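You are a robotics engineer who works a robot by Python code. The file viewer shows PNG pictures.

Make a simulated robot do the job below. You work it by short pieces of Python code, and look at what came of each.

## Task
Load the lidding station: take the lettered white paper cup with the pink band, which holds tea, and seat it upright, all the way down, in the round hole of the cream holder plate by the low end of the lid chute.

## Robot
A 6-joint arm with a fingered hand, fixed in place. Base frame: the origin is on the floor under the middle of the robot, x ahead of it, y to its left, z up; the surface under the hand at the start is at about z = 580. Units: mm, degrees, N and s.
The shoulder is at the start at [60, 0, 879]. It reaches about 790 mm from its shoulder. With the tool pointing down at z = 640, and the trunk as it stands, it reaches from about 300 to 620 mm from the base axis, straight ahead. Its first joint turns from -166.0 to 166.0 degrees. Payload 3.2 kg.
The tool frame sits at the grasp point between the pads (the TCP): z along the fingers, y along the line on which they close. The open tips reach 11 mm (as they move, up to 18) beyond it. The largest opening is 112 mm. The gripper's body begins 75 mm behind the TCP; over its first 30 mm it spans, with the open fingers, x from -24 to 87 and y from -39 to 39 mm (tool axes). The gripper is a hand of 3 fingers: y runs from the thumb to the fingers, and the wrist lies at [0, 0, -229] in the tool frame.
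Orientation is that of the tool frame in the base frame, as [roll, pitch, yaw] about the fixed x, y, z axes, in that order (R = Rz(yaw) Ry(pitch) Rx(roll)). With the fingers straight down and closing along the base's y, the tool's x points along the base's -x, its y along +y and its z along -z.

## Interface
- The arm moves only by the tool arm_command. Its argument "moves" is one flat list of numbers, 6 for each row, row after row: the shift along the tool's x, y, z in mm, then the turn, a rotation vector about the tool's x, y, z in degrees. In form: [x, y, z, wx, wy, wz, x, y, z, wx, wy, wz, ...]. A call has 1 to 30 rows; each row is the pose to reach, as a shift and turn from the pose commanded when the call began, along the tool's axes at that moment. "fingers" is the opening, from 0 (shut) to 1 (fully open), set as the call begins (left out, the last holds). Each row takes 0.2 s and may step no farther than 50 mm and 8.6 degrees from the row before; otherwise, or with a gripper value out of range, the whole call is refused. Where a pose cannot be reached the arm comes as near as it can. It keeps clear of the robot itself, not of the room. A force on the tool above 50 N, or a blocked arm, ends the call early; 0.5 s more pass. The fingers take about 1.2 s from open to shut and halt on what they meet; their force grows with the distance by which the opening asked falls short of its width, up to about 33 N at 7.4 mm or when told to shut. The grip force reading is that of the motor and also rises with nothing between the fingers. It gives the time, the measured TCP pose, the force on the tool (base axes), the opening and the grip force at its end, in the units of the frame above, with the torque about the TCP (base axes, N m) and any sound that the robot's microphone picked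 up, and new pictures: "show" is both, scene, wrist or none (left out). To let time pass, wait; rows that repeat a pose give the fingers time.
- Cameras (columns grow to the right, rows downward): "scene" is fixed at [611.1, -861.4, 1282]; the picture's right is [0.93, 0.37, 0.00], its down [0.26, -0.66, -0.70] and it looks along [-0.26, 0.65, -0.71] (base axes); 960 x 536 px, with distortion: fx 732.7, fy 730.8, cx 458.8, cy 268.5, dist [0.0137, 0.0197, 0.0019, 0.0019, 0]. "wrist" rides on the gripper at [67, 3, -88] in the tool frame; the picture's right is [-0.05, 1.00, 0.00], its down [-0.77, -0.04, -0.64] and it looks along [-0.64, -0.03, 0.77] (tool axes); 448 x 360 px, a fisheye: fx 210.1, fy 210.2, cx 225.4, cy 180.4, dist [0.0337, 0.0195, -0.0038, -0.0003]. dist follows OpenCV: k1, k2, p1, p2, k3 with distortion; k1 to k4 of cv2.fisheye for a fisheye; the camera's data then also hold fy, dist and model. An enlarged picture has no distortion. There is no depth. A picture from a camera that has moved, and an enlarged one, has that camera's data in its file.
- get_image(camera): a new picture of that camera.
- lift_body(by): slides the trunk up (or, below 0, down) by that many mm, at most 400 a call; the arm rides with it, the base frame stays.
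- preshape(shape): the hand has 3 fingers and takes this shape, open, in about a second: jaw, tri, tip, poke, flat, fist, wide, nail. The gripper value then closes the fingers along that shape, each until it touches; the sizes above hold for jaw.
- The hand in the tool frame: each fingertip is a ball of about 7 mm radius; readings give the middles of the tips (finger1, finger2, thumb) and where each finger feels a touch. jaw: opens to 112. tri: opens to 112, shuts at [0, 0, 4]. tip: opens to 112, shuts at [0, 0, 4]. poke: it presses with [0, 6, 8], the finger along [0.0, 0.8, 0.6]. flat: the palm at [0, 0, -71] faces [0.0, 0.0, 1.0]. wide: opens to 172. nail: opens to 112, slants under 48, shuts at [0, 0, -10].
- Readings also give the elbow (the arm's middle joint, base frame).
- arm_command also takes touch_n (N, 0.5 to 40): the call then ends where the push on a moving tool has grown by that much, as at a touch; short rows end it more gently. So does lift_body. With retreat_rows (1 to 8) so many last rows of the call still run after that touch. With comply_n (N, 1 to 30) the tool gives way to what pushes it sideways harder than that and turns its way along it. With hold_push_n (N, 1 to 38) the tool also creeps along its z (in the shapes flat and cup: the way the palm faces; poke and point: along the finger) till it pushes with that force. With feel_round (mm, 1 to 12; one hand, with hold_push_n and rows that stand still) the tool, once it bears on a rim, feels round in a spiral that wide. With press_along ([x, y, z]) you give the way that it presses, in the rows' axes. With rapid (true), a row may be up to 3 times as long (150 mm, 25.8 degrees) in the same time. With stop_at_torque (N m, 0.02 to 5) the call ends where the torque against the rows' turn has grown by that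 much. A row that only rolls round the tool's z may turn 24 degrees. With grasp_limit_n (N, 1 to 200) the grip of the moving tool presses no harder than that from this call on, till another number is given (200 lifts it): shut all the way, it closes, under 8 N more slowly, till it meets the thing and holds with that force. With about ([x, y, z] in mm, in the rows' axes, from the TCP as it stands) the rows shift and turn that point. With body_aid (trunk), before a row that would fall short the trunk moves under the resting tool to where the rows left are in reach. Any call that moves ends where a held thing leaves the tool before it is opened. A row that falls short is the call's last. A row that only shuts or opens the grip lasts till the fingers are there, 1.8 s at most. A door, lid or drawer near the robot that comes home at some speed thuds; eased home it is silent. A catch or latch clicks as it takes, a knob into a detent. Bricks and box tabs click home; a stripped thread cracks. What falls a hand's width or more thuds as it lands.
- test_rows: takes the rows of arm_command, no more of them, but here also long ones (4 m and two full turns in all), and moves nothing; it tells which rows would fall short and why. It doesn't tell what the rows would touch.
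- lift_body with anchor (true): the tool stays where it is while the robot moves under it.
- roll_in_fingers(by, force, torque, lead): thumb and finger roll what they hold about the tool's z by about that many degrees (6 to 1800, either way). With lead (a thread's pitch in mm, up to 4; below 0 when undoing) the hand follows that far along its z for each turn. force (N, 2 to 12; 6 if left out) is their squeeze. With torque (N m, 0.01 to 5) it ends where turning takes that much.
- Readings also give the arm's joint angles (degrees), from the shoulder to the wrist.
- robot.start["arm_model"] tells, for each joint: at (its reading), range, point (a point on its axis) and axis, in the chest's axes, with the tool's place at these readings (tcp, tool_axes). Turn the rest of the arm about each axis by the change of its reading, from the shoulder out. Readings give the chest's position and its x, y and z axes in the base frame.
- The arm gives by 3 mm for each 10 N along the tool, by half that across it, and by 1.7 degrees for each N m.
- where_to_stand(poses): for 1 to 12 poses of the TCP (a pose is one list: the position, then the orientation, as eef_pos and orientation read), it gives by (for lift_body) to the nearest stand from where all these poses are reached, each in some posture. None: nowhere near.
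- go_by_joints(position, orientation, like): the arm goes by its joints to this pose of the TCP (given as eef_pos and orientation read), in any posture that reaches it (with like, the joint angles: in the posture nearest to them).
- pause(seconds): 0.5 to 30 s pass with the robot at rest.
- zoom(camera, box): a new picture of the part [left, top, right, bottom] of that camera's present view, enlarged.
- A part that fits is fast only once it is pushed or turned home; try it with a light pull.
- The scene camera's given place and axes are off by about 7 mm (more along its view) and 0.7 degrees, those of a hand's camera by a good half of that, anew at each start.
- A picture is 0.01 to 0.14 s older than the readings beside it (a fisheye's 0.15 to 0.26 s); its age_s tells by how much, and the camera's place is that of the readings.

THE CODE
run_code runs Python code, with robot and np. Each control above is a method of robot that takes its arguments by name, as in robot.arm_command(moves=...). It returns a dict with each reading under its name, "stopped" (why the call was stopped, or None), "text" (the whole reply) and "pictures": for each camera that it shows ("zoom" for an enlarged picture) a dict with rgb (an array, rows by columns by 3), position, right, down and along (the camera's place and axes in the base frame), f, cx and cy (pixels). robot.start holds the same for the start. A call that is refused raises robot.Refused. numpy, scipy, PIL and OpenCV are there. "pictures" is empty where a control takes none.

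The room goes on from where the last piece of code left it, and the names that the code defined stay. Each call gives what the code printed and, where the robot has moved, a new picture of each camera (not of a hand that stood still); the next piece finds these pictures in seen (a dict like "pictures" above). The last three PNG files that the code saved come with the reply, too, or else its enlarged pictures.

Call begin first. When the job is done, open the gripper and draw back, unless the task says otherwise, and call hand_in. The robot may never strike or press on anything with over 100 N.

Request:
begin()

```text
The code runs in /workdir/runs/start0.
clock: 0.0
eef_pos: [303.8, -315.3, 916.7]
orientation: [-179.9, 0.0, 179.7]
wrist_force: [0.5, 0.1, -0.3]
ft_torque: [-0.03, 0.0, 0.03]
grip_width: 112.1
grip_force: 0.0
shape: jaw
fingertips: [[10.2, 61.6, 5.3], [-10.4, 61.4, 4.9], [0.8, -63.4, 4.2]]
joint angles: [52.1, 20.4, 0.0, 76.7, -30.7, 99.6, -172.5]
elbow: [145.7, -106.4, 1144.9]
trunk travel left (down, up): [-362.0, 228.0]
chest position: [0.1, 0.8, 879.0]
chest axes: [[1.0, -0.0004, 0.0], [0.0004, 1.0, 0.0], [0.0, 0.0, 1.0]]
at 0 s; pictures: scene, wrist
```

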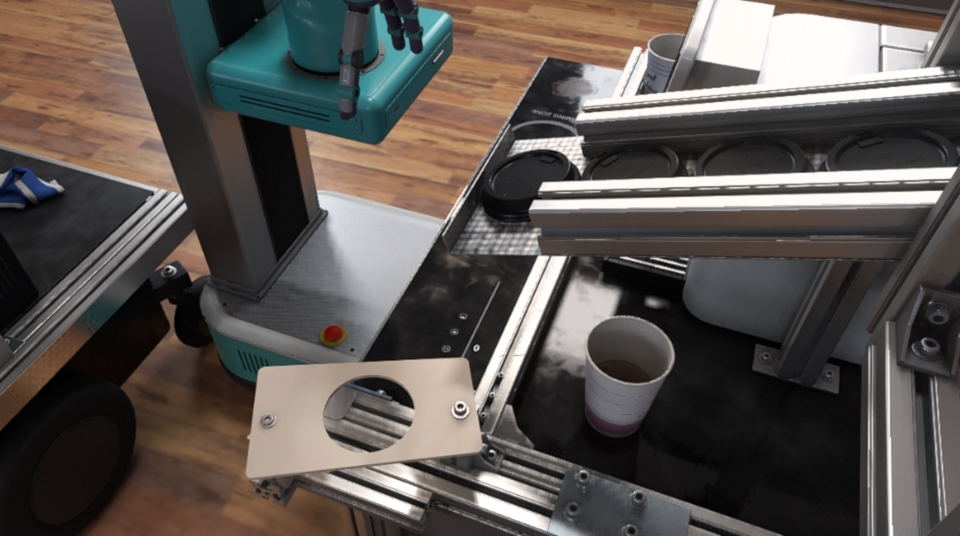

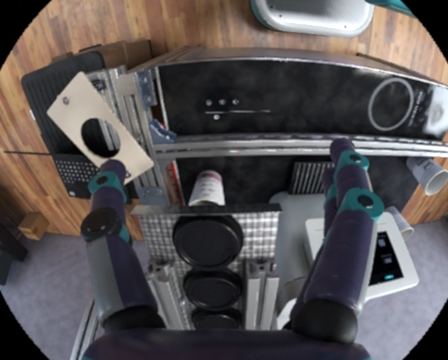

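```python
print({k:v for k,v in robot.start.items() if k!='pictures'})
for k,p in robot.start['pictures'].items():
    print(k,{a:b for a,b in p.items() if a!='rgb'})
r=robot.zoom(camera='scene',box=[540,290,720,460])
r2=robot.zoom(camera='scene',box=[230,320,530,520])
r3=robot.zoom(camera='scene',box=[560,0,800,150])
print(r['text'])
print({a:b for a,b in r['pictures']['zoom'].items() if a!='rgb'}, r['pictures']['zoom']['rgb'].shape)
```

```text
{'stopped': None, 'text': 'clock: 0.0\neef_pos: [303.8, -315.3, 916.7]\norientation: [-179.9, 0.0, 179.7]\nwrist_force: [0.5, 0.1, -0.3]\nft_torque: [-0.03, 0.0, 0.03]\ngrip_width: 112.1\ngrip_force: 0.0\nshape: jaw\nfingertips: [[10.2, 61.6, 5.3], [-10.4, 61.4, 4.9], [0.8, -63.4, 4.2]]\njoint angles: [52.1, 20.4, 0.0, 76.7, -30.7, 99.6, -172.5]\nelbow: [145.7, -106.4, 1144.9]\ntrunk travel left (down, up): [-362.0, 228.0]\nchest position: [0.1, 0.8, 879.0]\nchest axes: [[1.0, -0.0004, 0.0], [0.0004, 1.0, 0.0], [0.0, 0.0, 1.0]]', 'clock': 0.0, 'eef_pos': [303.8, -315.3, 916.7], 'orientation': [-179.9, 0.0, 179.7], 'wrist_force': [0.5, 0.1, -0.3], 'ft_torque': [-0.03, 0.0, 0.03], 'grip_width': 112.1, 'grip_force': 0.0, 'shape': 'jaw', 'fingertips': [[10.2, 61.6, 5.3], [-10.4, 61.4, 4.9], [0.8, -63.4, 4.2]], 'joint angles': [52.1, 20.4, 0.0, 76.7, -30.7, 99.6, -172.5], 'elbow': [145.7, -106.4, 1144.9], 'trunk travel left (down, up)': [-362.0, 228.0], 'chest position': [0.1, 0.8, 879.0], 'chest axes': [[1.0, -0.0004, 0.0], [0.0004, 1.0, 0.0], [0.0, 0.0, 1.0]], 'arm_model': {'at': [52.06, 20.41, 0.0, 76.67, -30.71, 99.56, -172.46], 'range': [[-164.0, 164.0], [-84.0, 118.0], [0.0, 0.0], [2.0, 147.0], [-164.0, 164.0], [-164.0, 164.0], [-172.0, 172.0]], 'point': [[60.0, 0.0, -152.2], [60.0, 0.0, 0.1], [79.1, -24.4, 83.2], [143.0, -106.4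, 265.4], [196.6, -175.1, 288.8], [305.0, -314.1, 266.9], [305.0, -314.3, 196.9]], 'axis': [[0.0, 0.0, -1.0], [0.7886, 0.6149, 0.0], [0.0, 0.0, 0.0], [0.7886, 0.6149, 0.0], [0.6102, -0.7826, -0.1232], [0.8588, 0.1093, -0.5006], [-0.0001, -0.003, -1.0]], 'slides': [False, False, False, False, False, False, False], 'tcp': [305.0, -314.8, 38.2], 'tool_axes': [[-1.0, 0.0033, 0.0001], [0.0033, 1.0, -0.003], [-0.0001, -0.003, -1.0]]}}
scene {'position': array([ 611.1, -861.4, 1282. ]), 'right': array([0.9284, 0.3715, 0.    ]), 'down': array([ 0.2644, -0.6608, -0.7025]), 'along': array([-0.261 ,  0.6522, -0.7117]), 'f': 732.7, 'cx': 458.8, 'cy': 268.5, 'fy': 730.8, 'dist': array([0.0137, 0.0197, 0.0019, 0.0019, 0.    ]), 'model': 'radial', 'age_s': 0.056}
wrist {'position': array([ 238.4, -311.2, 1005.2]), 'right': array([ 0.0512,  0.9987, -0.0028]), 'down': array([ 0.7706, -0.0377,  0.6362]), 'along': array([ 0.6353, -0.0348, -0.7715]), 'f': 210.1, 'cx': 225.4, 'cy': 180.4, 'fy': 210.2, 'dist': array([ 0.0337,  0.0195, -0.0038, -0.0003]), 'model': 'fisheye', 'age_s': 0.171}
3.16 times; it has an f, cx and cy of its own
{'position': array([ 611.1, -861.4, 1282. ]), 'right': array([0.9284, 0.3715, 0.    ]), 'down': array([ 0.2644, -0.6608, -0.7025]), 'along': array([-0.261 ,  0.6522, -0.7117]), 'f': 2316.5, 'cx': -59.1, 'cy': -67.5, 'age_s': 0.056} (538, 960, 3)
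at 0 s; pictures: 002_zoom.png, 003_zoom.png, 004_zoom.png
```

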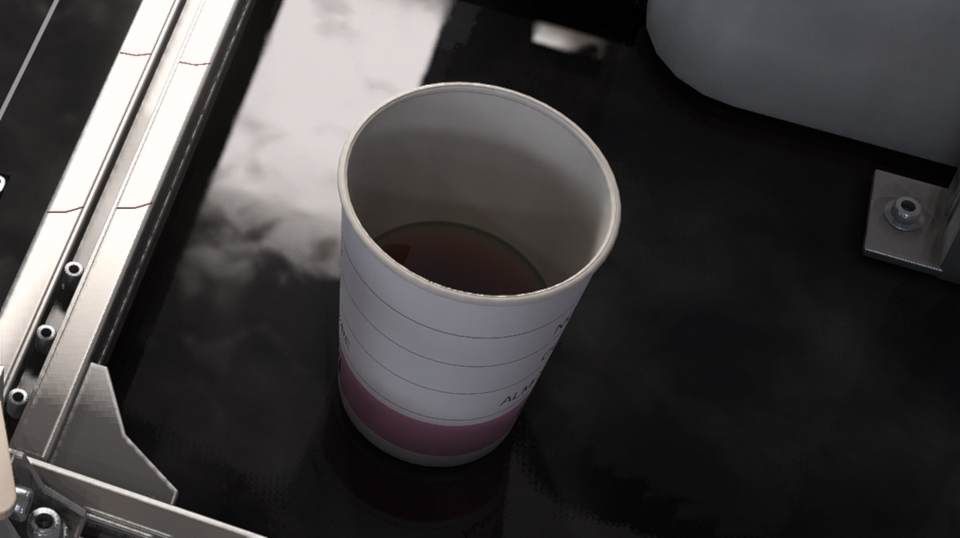

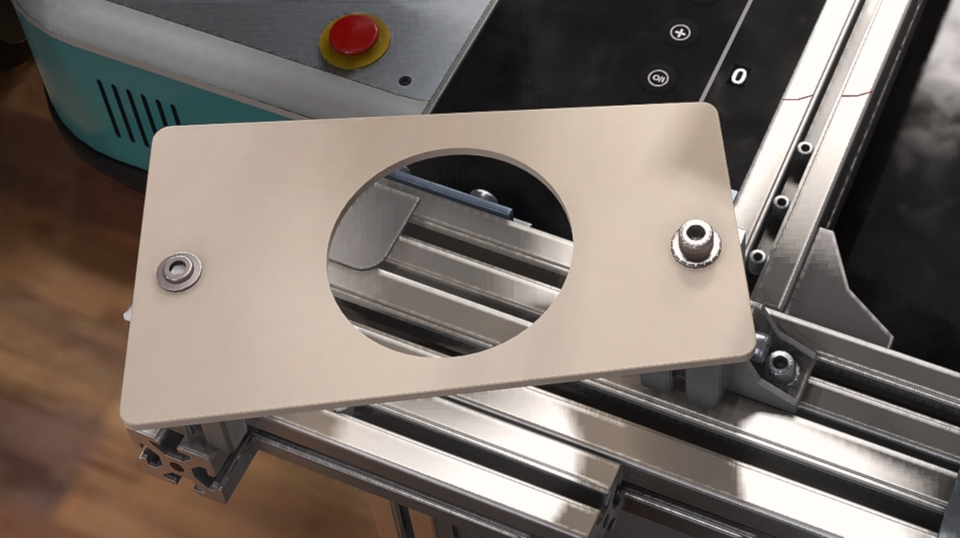

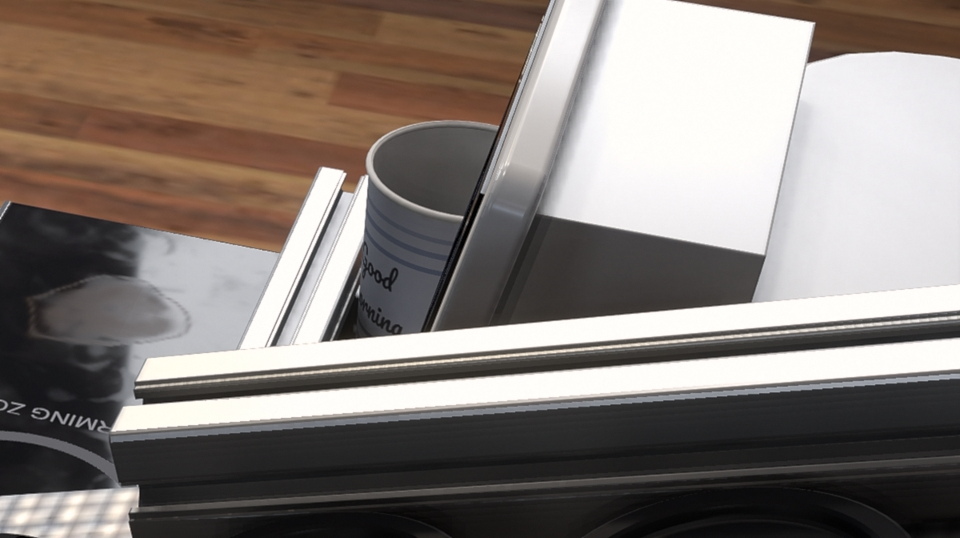

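```python
import cv2, numpy as np
from scipy.spatial.transform import Rotation as Rot
from scipy.optimize import least_squares
from PIL import Image
np.set_printoptions(precision=1,suppress=True)
def ray(p,u,v):
    f=p['f']; fy=p.get('fy',f)
    m=p.get('model')
    if m=='fisheye':
        K=np.array([[f,0,p['cx']],[0,fy,p['cy']],[0,0,1.]])
        xd=(u-p['cx'])/f; yd=(v-p['cy'])/fy
        td=np.hypot(xd,yd); k=p['dist']; t=td
        for i in range(30):
            t=td/(1+k[0]*t**2+k[1]*t**4+k[2]*t**6+k[3]*t**8)
        s=np.sin(t)/max(td,1e-9)
        d=np.array([xd*s,yd*s,np.cos(t)])
    elif m=='radial':
        K=np.array([[f,0,p['cx']],[0,fy,p['cy']],[0,0,1.]])
        x,y=cv2.undistortPoints(np.array([[[u,v]]],float),K,np.array(p['dist']))[0,0]
        d=np.array([x,y,1.])
    else:
        d=np.array([(u-p['cx'])/f,(v-p['cy'])/fy,1.])
    w=d[0]*p['right']+d[1]*p['down']+d[2]*p['along']
    return np.array(p['position'],float),w/np.linalg.norm(w)
def proj(p,X):
    X=np.atleast_2d(X)-p['position']
    c=np.stack([X@p['right'],X@p['down'],X@p['along']],1)
    f=p['f']; fy=p.get('fy',f); m=p.get('model')
    if m=='fisheye':
        r=np.hypot(c[:,0],c[:,1]); t=np.arctan2(r,c[:,2]); k=p['dist']
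        td=t*(1+k[0]*t**2+k[1]*t**4+k[2]*t**6+k[3]*t**8)
        x=c[:,0]/r*td; y=c[:,1]/r*td
    else:
        x=c[:,0]/c[:,2]; y=c[:,1]/c[:,2]
        if m=='radial':
            k1,k2,p1,p2,k3=p['dist']; r2=x*x+y*y; s=1+k1*r2+k2*r2**2+k3*r2**3
            x,y=x*s+2*p1*x*y+p2*(r2+2*x*x), y*s+p1*(r2+2*y*y)+2*p2*x*y
    return np.stack([x*f+p['cx'],y*fy+p['cy']],1)
def tri(*rs):
    A=np.zeros((3,3));b=np.zeros(3)
    for o,d in rs:
        M=np.eye(3)-np.outer(d,d);A+=M;b+=M@o
    X=np.linalg.solve(A,b)
    return X,[round(float(np.linalg.norm(np.cross(X-o,d))),1) for o,d in rs]
def atz(r,z):
    o,d=r; return o+d*(z-o[2])/d[2]
S0=robot.start['pictures']['scene'];W0=robot.start['pictures']['wrist']
Zcup=r['pictures']['zoom'];Zplate=r2['pictures']['zoom']
a=robot.zoom(camera='wrist',box=[30,50,190,210])['pictures']['zoom']
b=robot.zoom(camera='wrist',box=[120,140,300,300])['pictures']['zoom']
print({k:v for k,v in a.items() if k!='rgb'},a['rgb'].shape)
print({k:v for k,v in b.items() if k!='rgb'},b['rgb'].shape)
```

```text
{'position': array([ 238.4, -311.2, 1005.2]), 'right': array([ 0.1,  1. , -0. ]), 'down': array([ 0.8, -0. ,  0.6]), 'along': array([ 0.6, -0. , -0.8]), 'f': 342.7, 'cx': 506.3, 'cy': 360.1, 'age_s': 0.171} (448, 448, 3)
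{'position': array([ 238.4, -311.2, 1005.2]), 'right': array([ 0.1,  1. , -0. ]), 'down': array([ 0.8, -0. ,  0.6]), 'along': array([ 0.6, -0. , -0.8]), 'f': 441.4, 'cx': 266.8, 'cy': 118.8, 'age_s': 0.171} (448, 448, 3)
at 0 s; pictures: 005_zoom.png, 006_zoom.png
```

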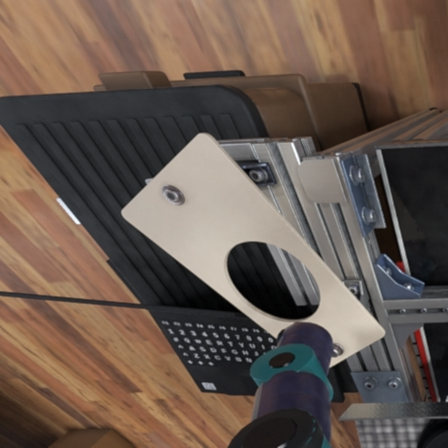

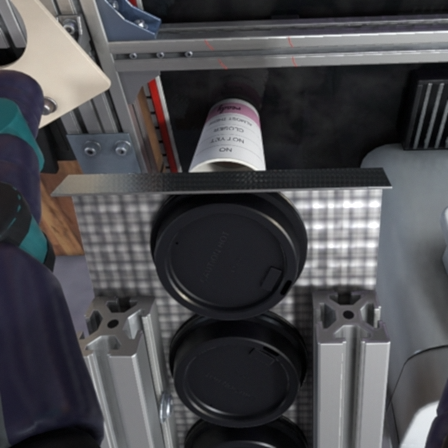

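```python
Wa,Wb=a,b
print('bolt L',tri(ray(Zplate,178,268),ray(Wa,173,195)))
print('bolt R',tri(ray(Zplate,695,235),ray(Wb,49,105)))
print('bolt R',tri(ray(Zplate,695,235),ray(Wa,337,351)))
print('plate TL',tri(ray(Zplate,157,128),ray(Wa,205,131)))
print('plate BL',tri(ray(Zplate,121,423),ray(Wa,120,213)))
print('plate TR',tri(ray(Zplate,714,102),ray(Wa,387,333)))
print('hole',tri(ray(Zplate,450,252),ray(Wa,273,281)))
print('lid1',tri(ray(S0,530,180),ray(Wb,230,258)))
print('lip near',tri(ray(S0,442,235),ray(Wb,52,195)), tri(ray(S0,442,235),ray(Wb,67,175)))
print('lip far',tri(ray(S0,509,122),ray(Wb,392,187)))
print('rail near end',tri(ray(S0,531,207),ray(Wb,82,347)))
print('rail far end',tri(ray(S0,577,118),ray(Wb,318,342)))
print('cup bottom',tri(ray(Zcup,428,405),ray(Wb,234,113)))
print('cup rim',tri(ray(Zcup,480,192),ray(Wb,228,185)))
for z in (560,580,600,680,700,720): print(z,atz(ray(Zcup,428,405),z),atz(ray(Zcup,480,192),z))
```

```text
bolt L (array([ 303.2, -581.7,  706.2]), [6.4, 6.4])
bolt R (array([ 464.4, -506.8,  707.6]), [5.7, 5.7])
bolt R (array([ 465.1, -507.2,  708.9]), [5.2, 5.2])
plate TL (array([ 262.6, -531.7,  703.4]), [6.1, 6.1])
plate BL (array([ 315.6, -637.6,  703.6]), [7.1, 7.1])
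plate TR (array([ 448.5, -447.9,  703.1]), [5.8, 5.8])
hole (array([ 384.6, -540.9,  701.7]), [7.5, 7.5])
lid1 (array([ 472.1, -343.5,  855.8]), [3.4, 3.4])
lip near (array([ 420.3, -435.1,  847.9]), [4.6, 4.6]) (array([ 415.7, -427.4,  839. ]), [5.8, 5.8])
lip far (array([ 420.7, -252.1,  848.9]), [3.4, 3.4])
rail near end (array([ 496.1, -427.4,  896.5]), [4.6, 4.6])
rail far end (array([ 497.9, -292.9,  896.3]), [4.9, 4.9])
cup bottom (array([ 596.6, -368.4,  564.7]), [7.2, 7.2])
cup rim (array([ 596.1, -368.2,  687.7]), [6.1, 6.1])
560 [ 601.1 -358.5  560. ] [ 597.1 -254.3  560. ]
580 [ 601.4 -372.4  580. ] [ 597.5 -271.1  580. ]
600 [ 601.6 -386.4  600. ] [ 597.9 -287.9  600. ]
680 [ 602.8 -442.1  680. ] [ 599.4 -355.2  680. ]
700 [ 603. -456.  700.] [ 599.8 -372.   700. ]
720 [ 603.3 -469.9  720. ] [ 600.2 -388.8  720. ]
at 0 s; pictures: none, as the robot has not moved
```

```python
cur=dict(robot.start)
def Rm(o): return Rot.from_euler('xyz',o,degrees=True).as_matrix()
def eul(R): return Rot.from_matrix(R).as_euler('xyz',degrees=True)
def pose(): return np.array(cur['eef_pos']),Rm(cur['orientation'])
def upd(r):
    for k in r:
        if k!='pictures': cur[k]=r[k]
    return r
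def brief(r):
    print('t',r.get('clock'),'pos',r['eef_pos'],'ori',r['orientation'],'F',r['wrist_force'],'T',r.get('ft_torque'),'w',r['grip_width'],'gf',r['grip_force'],'J',r['joint angles'],'chest z',r['chest position'][2],'stopped',r['stopped'])
def rows_to(wps,step=25,astep=6,smooth=False):
    p0,R0=pose(); rows=[]; pp,RR=p0,R0
    for p,R in wps:
        p=np.array(p,float); R=RR if R is None else R
        rv=Rot.from_matrix(RR.T@R).as_rotvec()
        n=max(np.linalg.norm(p-pp)/step,np.degrees(np.linalg.norm(rv))/astep,1)
        n=int(np.ceil(n*(1.57 if smooth else 1)))
        for i in range(1,n+1):
            s=i/n
            if smooth: s=(1-np.cos(np.pi*s))/2
            q=pp+(p-pp)*s; Q=RR@Rot.from_rotvec(rv*s).as_matrix()
            rows.append(list(R0.T@(q-p0))+list(np.degrees(Rot.from_matrix(R0.T@Q).as_rotvec())))
        pp,RR=p,R
    return rows
def flat(rows): return [float(x) for r in rows for x in r]
def go(p,R=None,step=25,astep=6,smooth=False,**kw):
    rows=rows_to([(p,R)],step,astep,smooth)
    assert len(rows)<=30,len(rows)
    r=upd(robot.arm_command(moves=flat(rows),**kw)); brief(r); return r
def test(wps,step=40,astep=8):
    rows=rows_to(wps,step,astep)
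    if len(rows)>30: rows=rows_to(wps,1e4,400)
    print(robot.test_rows(moves=flat(rows))['text'])
def Rside(az,tilt):
    # z along azimuth az, tilted down by tilt; x (camera) up
    a,t=np.radians([az,tilt])
    z=np.array([np.cos(a)*np.cos(t),np.sin(a)*np.cos(t),-np.sin(t)])
    x=np.array([np.cos(a)*np.sin(t),np.sin(a)*np.sin(t),np.cos(t)])
    return np.stack([x,np.cross(z,x),z],1)
AM=robot.start['arm_model']
def fk(q,cz=879.):
    R=np.eye(3);t=np.zeros(3);pts=[]
    for i in range(7):
        P=np.array(AM['point'][i]);ax=np.array(AM['axis'][i])
        pts.append(R@P+t)
        if np.linalg.norm(ax)<.5: continue
        Q=Rot.from_rotvec(ax/np.linalg.norm(ax)*np.radians(q[i]-AM['at'][i])).as_matrix()
        t=R@(P-Q@P)+t; R=R@Q
    off=np.array([0.1,0.8,cz])
    return R@np.array(AM['tcp'])+t+off,R@np.array(AM['tool_axes']).T,np.array(pts)+off
def ik(p,R,q0,cz=879.):
    idx=[0,1,3,4,5,6]
    def full(x):
        q=np.zeros(7);q[idx]=x;return q
    def f(x):
        a,b,_=fk(full(x),cz); return np.r_[a-p,200*Rot.from_matrix(b.T@R).as_rotvec()]
    s=least_squares(f,np.array(q0)[idx]); return full(s.x),np.linalg.norm(s.fun)
print(fk(cur['joint angles']))
for cz in (879,779,679):
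  for p,az,t in [((598,-370,665),0,0),((598,-370,665),0,20),((598,-370,665),-20,20),((598,-370,665),-30,20),((385,-541,740),-50,20),((385,-541,740),-20,20),((420,-400,740),-20,20)]:
    q,e=ik(np.array(p),Rside(az,t),[50,50,0,70,0,-30,0],cz)
    print(cz,p,az,t,q,round(e,1),fk(q,cz)[2][[3,5]].round().tolist())
```

```text
(array([ 304.8, -313.9,  917.1]), array([[-1.,  0., -0.],
       [ 0.,  1., -0.],
       [ 0., -0., -1.]]), array([[  60.1,    0.8,  726.8],
       [  60.1,    0.8,  879.1],
       [  79.2,  -23.6,  962.2],
       [ 143. , -105.6, 1144.4],
       [ 196.6, -174.4, 1167.8],
       [ 304.9, -313.4, 1145.8],
       [ 304.8, -313.6, 1075.8]]))
879 (598, -370, 665) 0 0 [ 50.2  88.9   0.   53.5 -34.1 -79.2 143.1] 0.0 [[250.0, -227.0, 851.0], [369.0, -370.0, 665.0]]
879 (598, -370, 665) 0 20 [ 49.   75.9   0.   63.2 -56.  -56.6 146.3] 0.0 [[254.0, -222.0, 918.0], [383.0, -370.0, 743.0]]
879 (598, -370, 665) -20 20 [ 41.5  69.2   0.   80.8 -17.4 -49.9 118.8] 0.0 [[276.0, -190.0, 952.0], [396.0, -297.0, 743.0]]
879 (598, -370, 665) -30 20 [ 36.8  68.1   0.   84.    3.4 -49.3 107.7] 0.0 [[290.0, -171.0, 958.0], [412.0, -263.0, 743.0]]
879 (385, -541, 740) -50 20 [ 63.7  53.9   0.   95.6  -7.6 -47.3 113. ] 0.0 [[175.0, -231.0, 1026.0], [247.0, -376.0, 818.0]]
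879 (385, -541, 740) -20 20 [ 75.3  63.    0.   73.2 -62.7 -60.7 152.7] 0.0 [[131.0, -269.0, 983.0], [183.0, -468.0, 818.0]]
879 (420, -400, 740) -20 20 [ 64.3  47.9   0.  112.1 -33.7 -66.3 124.7] 0.0 [[165.0, -217.0, 1052.0], [218.0, -327.0, 818.0]]
779 (598, -370, 665) 0 0 [ 50.2  70.7   0.   69.8 -35.3 -77.9 144.4] 0.0 [[246.0, -222.0, 845.0], [369.0, -370.0, 665.0]]
779 (598, -370, 665) 0 20 [ 49.   61.    0.   71.1 -62.9 -54.3 154.9] 0.0 [[241.0, -207.0, 893.0], [383.0, -370.0, 743.0]]
779 (598, -370, 665) -20 20 [ 41.5  53.9   0.   87.4 -25.6 -41.3 123.9] 0.0 [[254.0, -171.0, 926.0], [396.0, -297.0, 743.0]]
779 (598, -370, 665) -30 20 [ 36.8  52.6   0.   90.5  -1.6 -38.9 107.4] 0.0 [[265.0, -152.0, 932.0], [412.0, -263.0, 743.0]]
779 (385, -541, 740) -50 20 [ 63.7  40.    0.   96.4 -19.1 -33.2 118.4] 0.0 [[156.0, -193.0, 984.0], [247.0, -376.0, 818.0]]
779 (385, -541, 740) -20 20 [ 75.3  50.8   0.   74.1 -72.3 -59.2 166.6] 0.0 [[124.0, -242.0, 940.0], [183.0, -468.0, 818.0]]
779 (420, -400, 740) -20 20 [ 64.3  31.9   0.  112.9 -46.8 -56.2 137.6] 0.0 [[141.0, -166.0, 1012.0], [218.0, -327.0, 818.0]]
679 (598, -370, 665) 0 0 [ 50.2  56.5   0.   75.2 -40.8 -72.4 150.8] 0.0 [[230.0, -203.0, 814.0], [369.0, -370.0, 665.0]]
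679 (598, -370, 665) 0 20 [ 49.   49.9   0.   69.8 -75.3 -52.6 171.4] 0.0 [[223.0, -186.0, 843.0], [383.0, -370.0, 743.0]]
679 (598, -370, 665) -20 20 [ 41.5  41.7   0.   86.4 -44.4 -30.  139. ] 0.0 [[226.0, -146.0, 877.0], [396.0, -297.0, 743.0]]
679 (598, -370, 665) -30 20 [ 36.8  40.1   0.   89.5 -12.7 -23.6 111.2] 0.0 [[233.0, -129.0, 883.0], [412.0, -263.0, 743.0]]
679 (385, -541, 740) -50 20 [ 63.7  30.    0.   89.7 -50.4 -18.2 143.8] 0.0 [[139.0, -158.0, 918.0], [247.0, -376.0, 818.0]]
679 (385, -541, 740) -20 20 [ 75.3  43.    0.   66.3 -84.4 -60.6 187.1] 0.0 [[118.0, -218.0, 872.0], [183.0, -468.0, 818.0]]
679 (420, -400, 740) -20 20 [ 64.3  19.9   0.  106.3 -66.6 -48.7 160.2] 0.0 [[118.0, -119.0, 945.0], [218.0, -327.0, 818.0]]
at 0 s; pictures: none, as the robot has not moved
```

```python
HB=np.array([[x,y,z] for x in(-24,24) for y in(-71,69) for z in(-116,11)]+[[87,y,z] for y in(-39,39) for z in (-75,-116)],float)
def simj(q0,q1,cz=879,n=12):
    for s in np.linspace(0,1,n):
        q=np.array(q0)*(1-s)+np.array(q1)*s
        p,R,pts=fk(q,cz); H=HB@R.T+p
        print(round(s,2),p,'hand min',H.min(0),'max',H.max(0))
pA=np.array([330,-450,960.]);RA=Rside(-55,40)
qA,e=ik(pA,RA,[50,50,0,70,0,-30,110]);print(qA,e)
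simj(cur['joint angles'],qA)
qB,e=ik(pA,RA,[50,30,0,90,-100,50,-60]);print(qB,e)
qB,e=ik(pA,RA,[50,30,0,90,100,50,-60]);print(qB,e)
for p,az,t in [((598,-370,665),0,20),((598,-370,665),-20,20),((385,-541,740),-20,20),((385,-541,740),-50,20),((420,-400,740),-20,20)]:
    print(ik(np.array(p),Rside(az,t),[50,60,0,80,-150,50,-90])[0],ik(np.array(p),Rside(az,t),[50,60,0,80,100,50,-90])[0])
```

```text
[61.2 11.7  0.  97.7  6.9 24.6 67.6] 9.42572139213384e-11
0.0 [ 304.8 -313.9  917.1] hand min [ 217.7 -385.   906. ] max [ 329.1 -244.6 1033.3]
0.09 [ 309.3 -326.1  914.4] hand min [ 208.6 -401.5  899.6] max [ 356. -247. 1034.]
0.18 [ 314.2 -338.4  912.9] hand min [ 211.5 -409.   897.5] max [ 378.  -241.  1032.3]
0.27 [ 319.3 -350.7  912.7] hand min [ 226.5 -408.1  892.9] max [ 392.2 -238.7 1034.7]
0.36 [ 324.3 -363.1  913.8] hand min [ 228.6 -400.6  885.5] max [ 396.5 -248.  1042.2]
0.45 [ 328.8 -375.6  916.4] hand min [ 227.  -413.2  879.5] max [ 402.  -255.1 1050.3]
0.55 [ 332.5 -388.2  920.4] hand min [ 229.7 -444.5  877.4] max [ 402.2 -260.6 1056.7]
0.64 [ 335.2 -400.8  925.9] hand min [ 242.4 -468.4  878.6] max [ 398.6 -277.4 1062.1]
0.73 [ 336.5 -413.4  932.6] hand min [ 262.7 -483.6  880.4] max [ 392.4 -294.5 1070.5]
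0.82 [ 336.2 -425.9  940.7] hand min [ 249.6 -491.5  890. ] max [ 392.1 -305.2 1087.9]
0.91 [ 334.1 -438.1  949.8] hand min [ 227.1 -504.4  908.2] max [ 397.4 -310.7 1099.1]
1.0 [ 330. -450.  960.] hand min [ 213.7 -509.1  934.5] max [ 401.8 -323.8 1101.2]
[  61.1   11.7    0.    97.7 -160.7  -24.6  -99.9] 2.4731742181478584e-10
[61.2 11.7  0.  97.7  6.9 24.6 67.6] 2.6648948165492764e-13
[  49.    75.9    0.    63.2 -266.2   56.6  -63.8] [ 49.   75.9   0.   63.2  93.8  56.6 -63.8]
[  41.5   69.2    0.    80.8 -223.5   49.8  -87.4] [ 41.5  69.2   0.   80.8 136.5  49.8 -87.4]
[  75.3   63.     0.    73.2 -275.4   60.7  -60. ] [ 75.3  63.    0.   73.2  84.6  60.7 -60. ]
[  63.7   53.9    0.    95.6 -212.3   47.3  -91.7] [ 63.7  53.9   0.   95.6 147.7  47.3 -91.7]
[  64.3   47.9    0.   112.1 -249.9   66.3  -91.5] [ 64.3  47.9   0.  112.1 110.1  66.3 -91.5]
at 0 s; pictures: none, as the robot has not moved
```

```python
views=[]
def snap(name,boxes=()):
    w=robot.get_image(camera='wrist')['pictures']['wrist']
    s=robot.get_image(camera='scene')['pictures']['scene']
    v=dict(name=name,w=w,s=s,p=np.array(cur['eef_pos']),R=Rm(cur['orientation']),tips=np.array(cur['fingertips']),z=[])
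    for bx in boxes: v['z'].append(robot.zoom(camera='wrist',box=list(bx))['pictures']['zoom'])
    views.append(v); return v
brief(upd(robot.lift_body(by=60)))
brief(upd(robot.pause(seconds=0.5)))
v=snap('up60')
qA,e=ik(pA+[0,0,30],RA,qA,cz=cur['chest position'][2]);print(qA)
r=upd(robot.go_by_joints(position=[330,-450,990],orientation=[float(x) for x in eul(RA)],like=[float(x) for x in qA]));brief(r)
brief(upd(robot.pause(seconds=0.5)))
v=snap('A')
```

```text
t 1.3 pos [304.7, -314.6, 976.4] ori [-180.0, 0.0, 179.7] F [0.1, -0.5, 0.2] T [0.04, 0.02, 0.02] w 112.1 gf 0.0 J [52.1, 20.4, 0.0, 76.8, -30.7, 99.5, -172.4] chest z 938.1 stopped None
t 1.8 pos [304.7, -314.7, 976.9] ori [-179.9, 0.0, 179.7] F [0.3, 0.2, -0.1] T [0.0, -0.01, -0.02] w 112.1 gf 0.1 J [52.1, 20.4, 0.0, 76.7, -30.7, 99.5, -172.4] chest z 938.1 stopped None
[ 61.2  13.2   0.  102.2  13.4  17.9  64.2]
t 5.9 pos [330.0, -450.0, 991.2] ori [-179.8, -50.2, -55.4] F [0.4, 0.5, 0.4] T [0.01, -0.03, 0.04] w 112.1 gf 0.0 J [61.1, 13.1, 0.0, 102.4, 13.8, 17.7, 64.1] chest z 938.1 stopped None
t 6.4 pos [329.6, -449.9, 990.9] ori [-179.8, -50.0, -55.1] F [-0.1, 0.2, 0.1] T [-0.01, 0.06, 0.01] w 112.1 gf 0.1 J [61.2, 13.0, 0.0, 102.5, 14.0, 17.7, 63.8] chest z 938.1 stopped None
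at 6 s; pictures: scene, wrist
```

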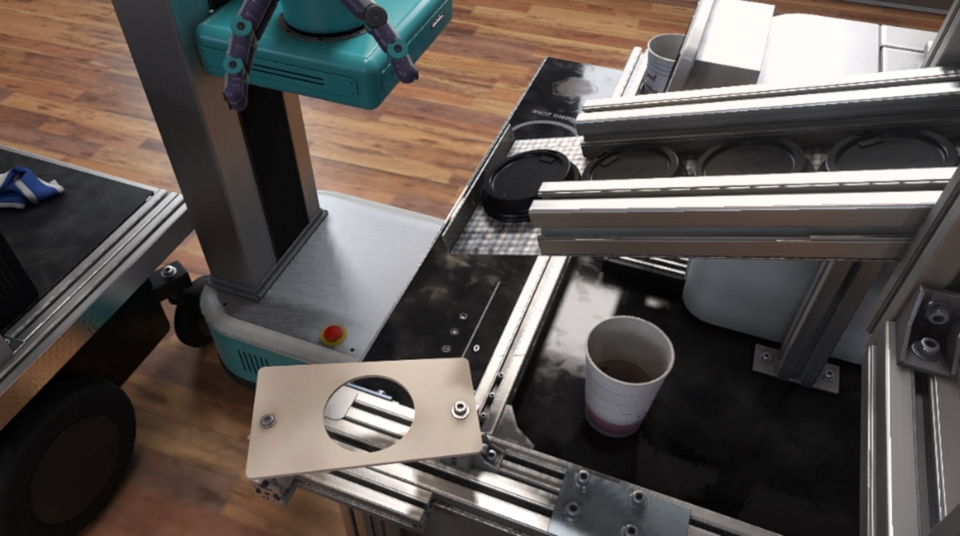

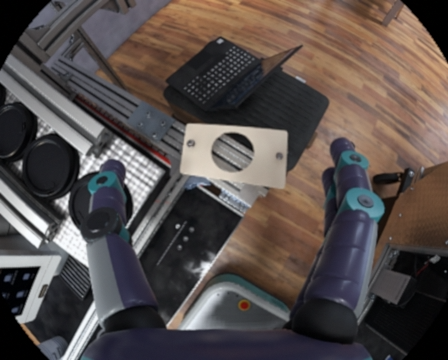

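```python
v=snap('A2',[(165,90,305,230)])
pB=np.array([310,-470,850.]);RB=Rside(-55,25)
qB,e=ik(pB,RB,[50,50,0,70,0,-30,110],938);print(qB,e)
simj(cur['joint angles'],qB,938)
```

```text
[ 66.5  32.5   0.  122.6  -3.7 -47.4 109.8] 2.705074392090665e-13
0.0 [ 329.6 -449.4  990.1] hand min [ 213.2 -508.5  964.5] max [ 401.4 -323.3 1131.3]
0.09 [ 321.4 -461.2  974.4] hand min [ 207.4 -518.3  947.1] max [ 394.1 -333.5 1115.9]
0.18 [ 314.3 -471.   959.6] hand min [ 202.2 -526.5  930.7] max [ 387.5 -342.  1101.1]
0.27 [ 308.4 -479.   945.7] hand min [ 197.7 -533.   915.3] max [ 382.  -348.7 1086.7]
0.36 [ 304.  -485.   932.3] hand min [ 193.8 -537.9  901. ] max [ 377.7 -353.6 1072.6]
0.45 [ 300.9 -489.   919.5] hand min [ 190.7 -541.3  887.6] max [ 374.7 -356.7 1058.7]
0.55 [ 299.3 -491.1  907.1] hand min [ 188.3 -543.   875. ] max [ 373.  -357.8 1045. ]
0.64 [ 299.1 -491.1  895. ] hand min [ 186.7 -543.1  863.1] max [ 372.5 -357.1 1031.3]
0.73 [ 300.2 -489.   883.3] hand min [ 185.8 -541.5  852. ] max [ 373.1 -354.4 1017.8]
0.82 [ 302.5 -484.9  871.8] hand min [ 185.6 -538.2  841.7] max [ 374.6 -349.7 1004.4]
0.91 [ 305.8 -478.5  860.7] hand min [ 186.2 -533.1  832.2] max [ 376.9 -343.2  991.1]
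1.0 [ 310. -470.  850.] hand min [ 187.4 -526.1  823.6] max [ 379.7 -334.8  977.9]
at 6 s; pictures: 018_zoom.png
```

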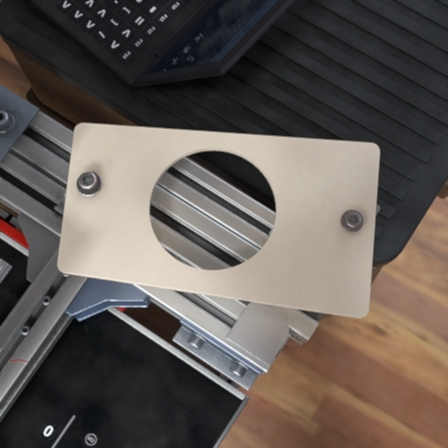

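```python
r=upd(robot.go_by_joints(position=[310,-470,850],orientation=[float(x) for x in eul(RB)],like=[float(x) for x in qB]));brief(r)
brief(upd(robot.pause(seconds=0.7)))
def zb(X,half,p=None):
    p=p or views[-1]['w']
    u,v=proj(p,X)[0]
    u=min(max(u,half),448-half);v=min(max(v,half),360-half)
    z=robot.zoom(camera='wrist',box=[int(u-half),int(v-half),int(u+half),int(v+half)])['pictures']['zoom']
    views[-1]['z'].append(z); return z
v=snap('B')
zb([385,-541,703],95); zb([598,-370,640],45)
v['sz']=robot.zoom(camera='scene',box=[170,120,500,310])['pictures']['zoom']
```

```text
t 8.1 pos [309.8, -469.5, 849.8] ori [-179.9, -64.7, -55.0] F [-1.0, -0.2, -0.3] T [0.01, -0.05, 0.02] w 112.1 gf 0.1 J [66.6, 32.4, 0.0, 122.8, -4.0, -47.4, 110.0] chest z 938.1 stopped None
t 8.8 pos [309.9, -469.7, 850.2] ori [179.9, -64.8, -54.8] F [0.5, -0.3, 1.0] T [0.0, -0.02, -0.02] w 112.1 gf 0.0 J [66.6, 32.4, 0.0, 122.7, -4.1, -47.2, 109.9] chest z 938.1 stopped None
at 9 s; pictures: scene, wrist, 023_zoom.png, 024_zoom.png, 025_zoom.png
```

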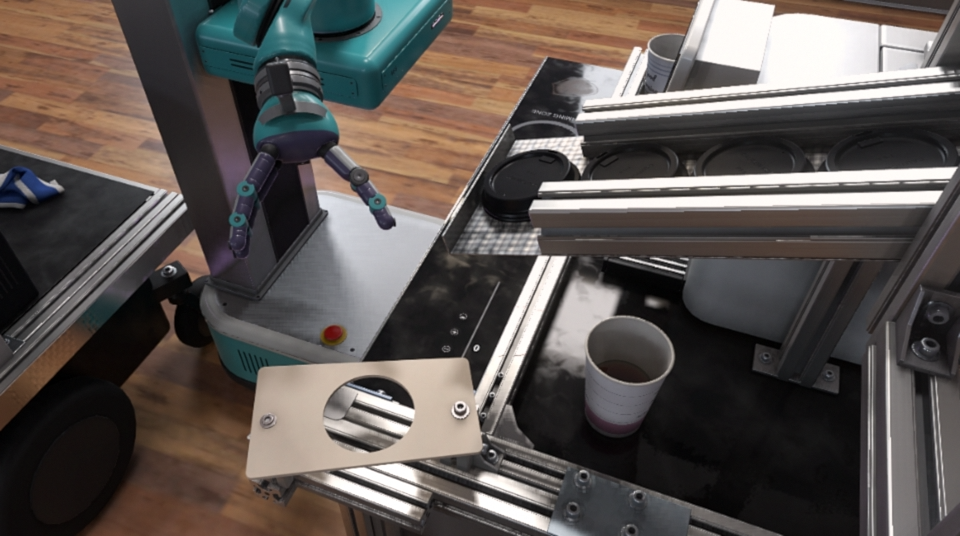

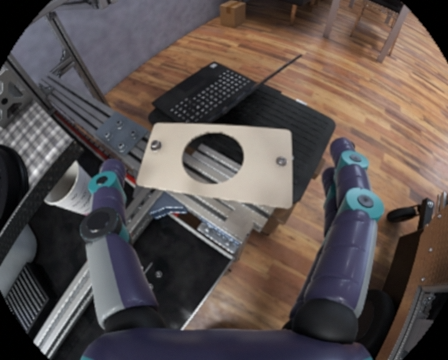

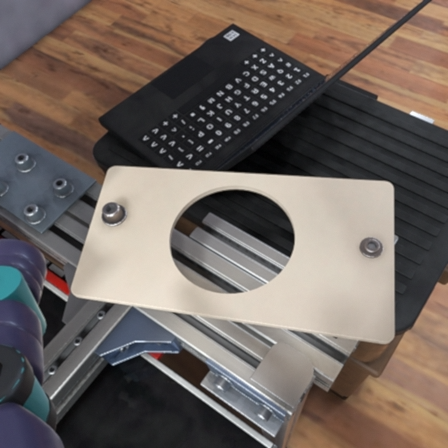

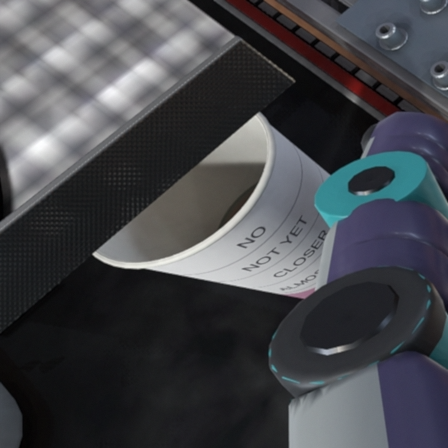

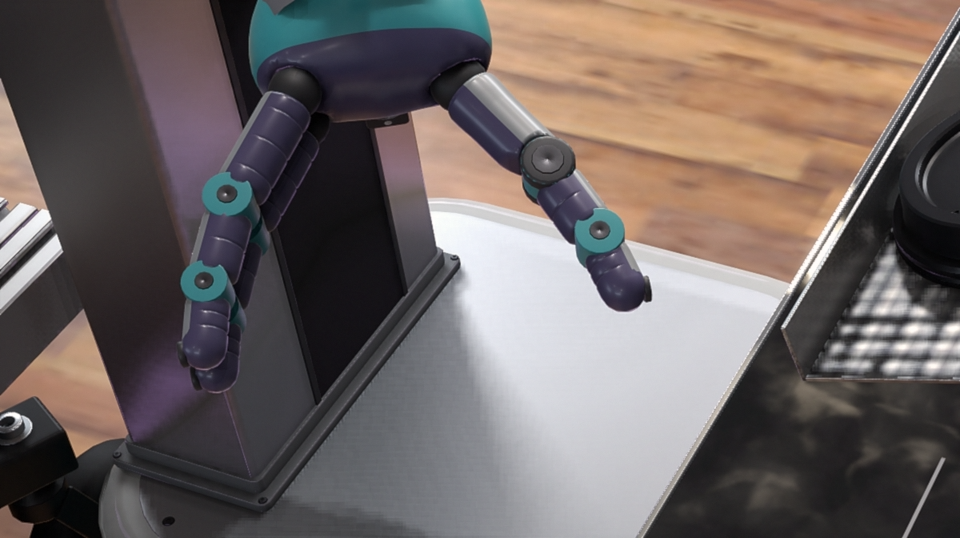

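```python
test([((330,-390,850),Rside(-30,15))])
go((330,-390,850),Rside(-30,15),smooth=True)
brief(upd(robot.lift_body(by=-100)))
brief(upd(robot.pause(seconds=0.7)))
v=snap('C')
zb([598,-370,640],60); zb([385,-541,690],75)
v['sz']=robot.zoom(camera='scene',box=[200,180,530,370])['pictures']['zoom']
```

```text
every row is in reach
fingertips at the last pose, as now bent (base frame): [[306.0, -448.0, 858.0], [301.0, -445.0, 839.0], [366.0, -337.0, 849.0]]
t 10.8 pos [329.3, -389.7, 848.0] ori [-179.7, -75.0, -30.4] F [-0.6, -0.1, -0.3] T [-0.04, 0.0, -0.01] w 112.1 gf 0.0 J [74.2, 36.4, 0.0, 131.7, -24.7, -78.9, 121.4] chest z 938.1 stopped None
t 12.6 pos [330.1, -391.0, 749.6] ori [-179.8, -75.0, -30.3] F [-0.1, -0.8, 0.1] T [-0.01, -0.02, -0.03] w 112.1 gf 0.1 J [74.2, 36.8, 0.0, 131.5, -24.6, -79.1, 121.3] chest z 840.4 stopped None
t 13.3 pos [330.0, -390.9, 749.3] ori [-179.8, -75.0, -30.3] F [-0.2, -0.1, -0.8] T [-0.05, 0.03, -0.03] w 112.1 gf 0.1 J [74.2, 36.9, 0.0, 131.5, -24.6, -79.1, 121.3] chest z 840.4 stopped None
at 13 s; pictures: scene, wrist, 033_zoom.png, 034_zoom.png, 035_zoom.png
```

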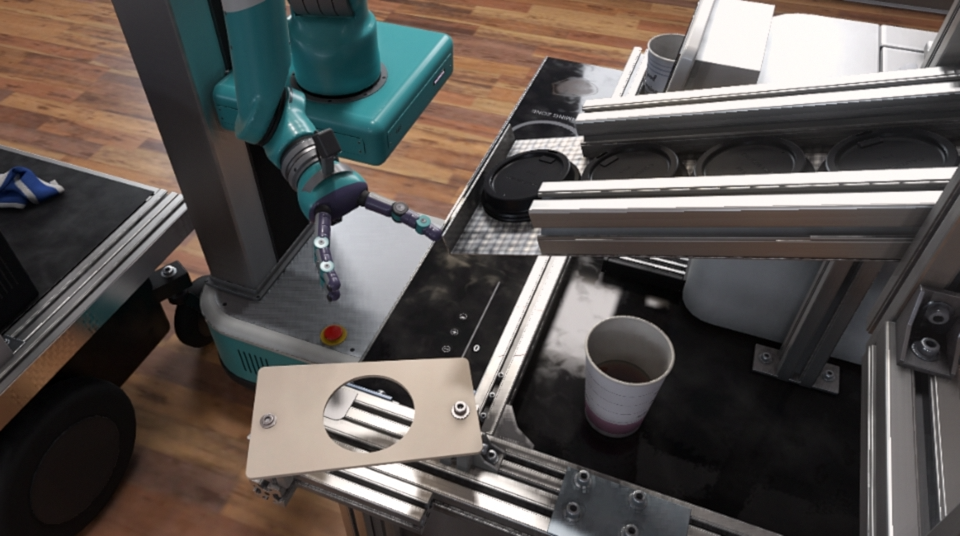

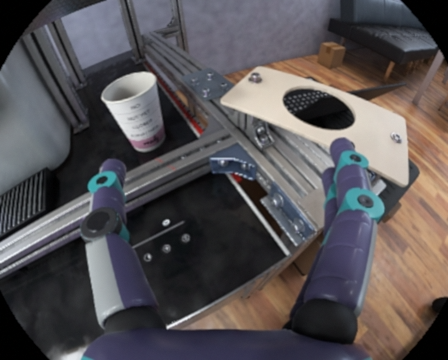

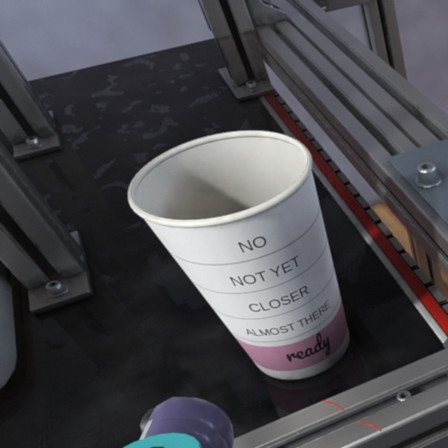

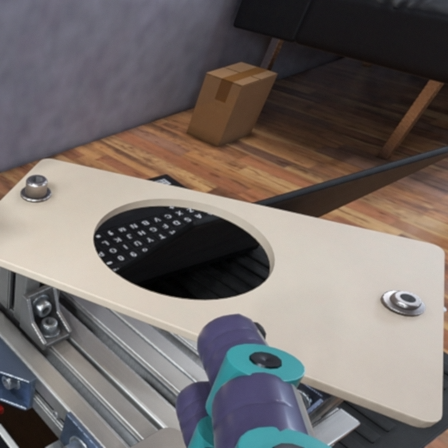

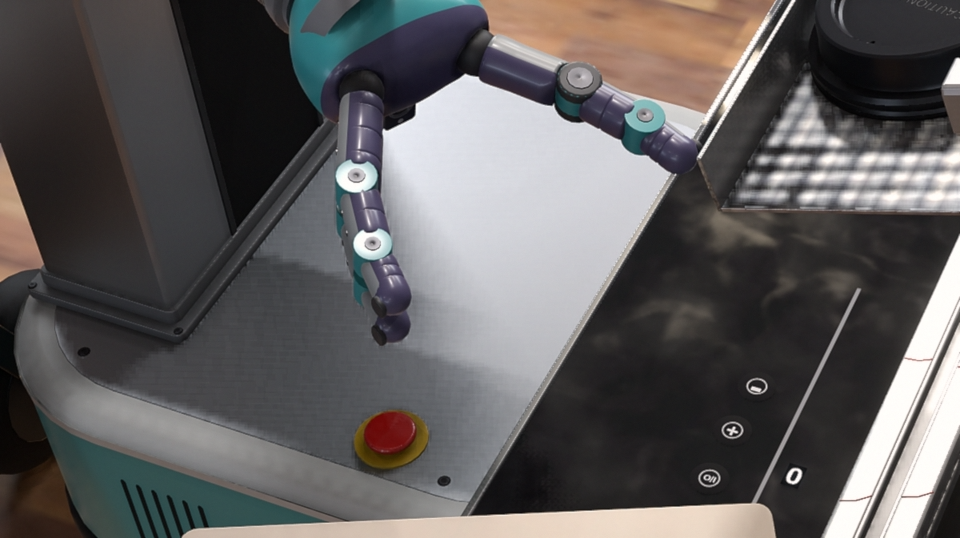

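```python
V={v['name']:v for v in views}
C=V['C'];B=V['B'];A=V['A2']
print('plus sym',tri(ray(C['sz'],732,430),ray(C['w'],167,249),ray(W0,222.5,102)))
print('0 sym',tri(ray(C['sz'],794,476),ray(C['w'],167,222),ray(W0,217,117),ray(A['z'][0],48,431)))
print('boltR',tri(ray(A['z'][0],88,180),ray(B['z'][0],112,210),ray(C['z'][1],37,180),ray(Wb,49,105)))
print('boltL',tri(ray(A['z'][0],352,219),ray(B['z'][0],371,245),ray(C['z'][1],406,298),ray(Wa,173,195)))
print('rail screw',tri(ray(Zcup,73,268),ray(C['z'][0],403,396),ray(Wb,190,54)))
print('cup rim',tri(ray(Zcup,480,192),ray(C['z'][0],221,178)))
for v in (B,C):
    T=v['tips']@v['R'].T+v['p']; print(T, proj(v['sz'],T))
```

```text
plus sym (array([ 384.1, -322. ,  574. ]), [4.9, 1.0, 5.5])
0 sym (array([ 419.5, -336.8,  574.8]), [4.7, 0.8, 6.3, 1.1])
boltR (array([ 461.1, -508.1,  716.7]), [2.9, 2.2, 2.5, 7.2])
boltL (array([ 301.6, -581.6,  711.7]), [3.2, 2.2, 1.1, 4.6])
rail screw (array([ 470.4, -398.2,  624.6]), [4.9, 1.3, 5.9])
cup rim (array([ 599.6, -366.9,  693.6]), [0.2, 0.2])
[[ 264.8 -512.6  857.2]
 [ 259.7 -505.   838.7]
 [ 364.2 -435.7  849.1]] [[189.3 341.3]
 [202.6 365.1]
 [603.1 285. ]]
[[ 305.8 -448.1  757.7]
 [ 301.  -445.   737.9]
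 [ 365.1 -337.3  748.9]] [[373.  292.2]
 [372.4 320.9]
 [656.2 153.7]]
at 13 s; pictures: none, as the robot has not moved
```

```python
RG=Rside(-15,15)
test([((420,-319,705),RG),((599,-367,675),RG)])
go((420,-319,705),RG,smooth=True)
brief(upd(robot.pause(seconds=0.7)))
v=snap('D')
zb([598,-370,640],65); zb([430,-500,690],75)
v['sz']=robot.zoom(camera='scene',box=[300,160,630,350])['pictures']['zoom']
```

```text
every row is in reach
fingertips at the last pose, as now bent (base frame): [[590.0, -429.0, 684.0], [585.0, -427.0, 664.0], [620.0, -306.0, 674.0]]
t 15.2 pos [420.8, -317.9, 703.8] ori [179.8, -75.0, -15.0] F [0.2, -0.7, -0.3] T [0.04, 0.0, 0.02] w 112.1 gf 0.1 J [60.6, 46.6, 0.0, 127.3, -22.6, -84.0, 118.8] chest z 840.4 stopped None
t 15.9 pos [420.6, -318.1, 704.1] ori [179.8, -75.0, -14.9] F [0.2, -0.1, -0.4] T [0.0, -0.02, -0.01] w 112.1 gf 0.0 J [60.6, 46.5, 0.0, 127.3, -22.6, -83.9, 118.8] chest z 840.4 stopped None
at 16 s; pictures: scene, wrist, 042_zoom.png, 043_zoom.png, 044_zoom.png
```

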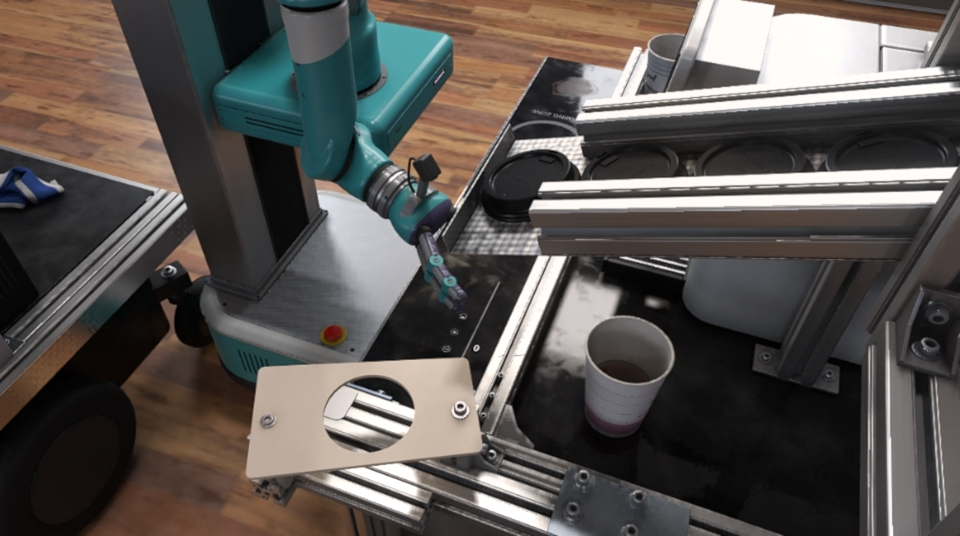

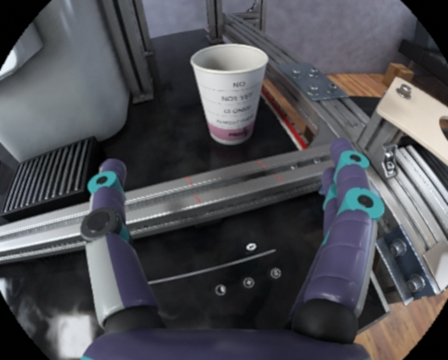

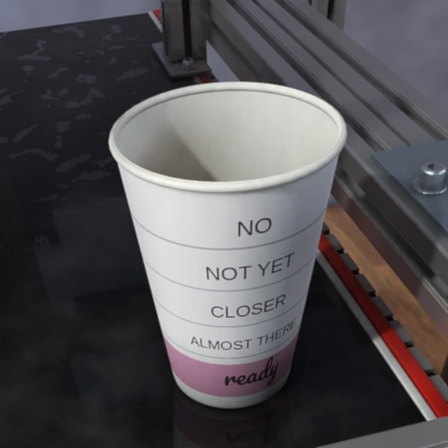

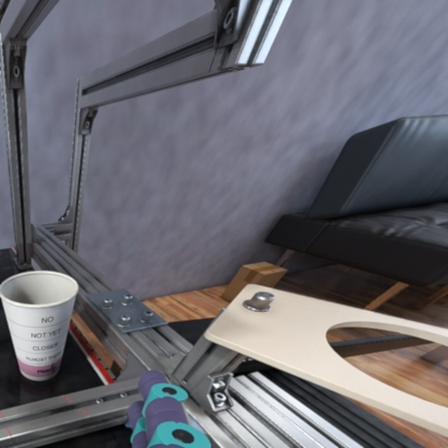

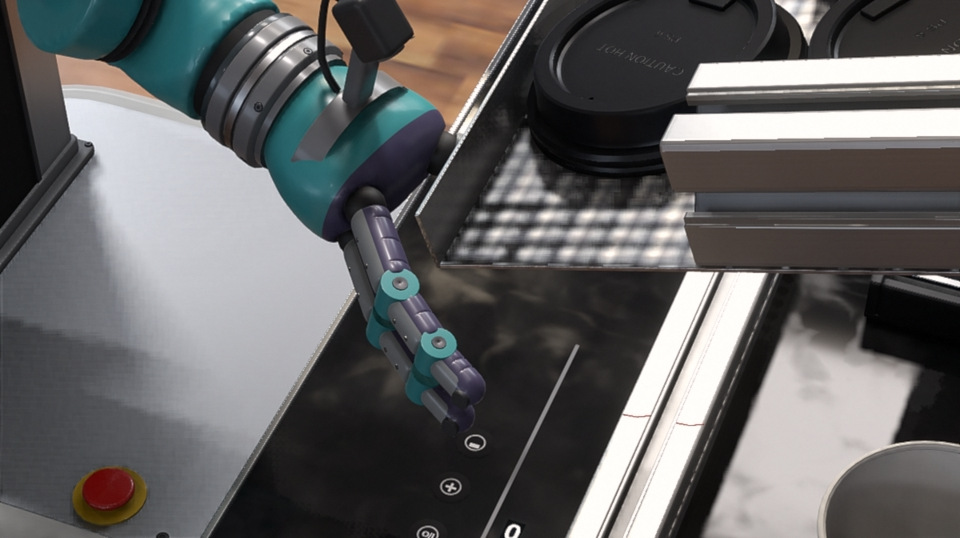

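```python
V={v['name']:v for v in views};D=V['D']
D['z'].append(robot.zoom(camera='wrist',box=[180,200,310,330])['pictures']['zoom'])
D['z'].append(robot.zoom(camera='wrist',box=[270,30,400,160])['pictures']['zoom'])
Zblue=robot.zoom(camera='scene',box=[440,396,690,536])['pictures']['zoom']
```

```text
at 16 s; pictures: 046_zoom.png, 047_zoom.png, 048_zoom.png
```

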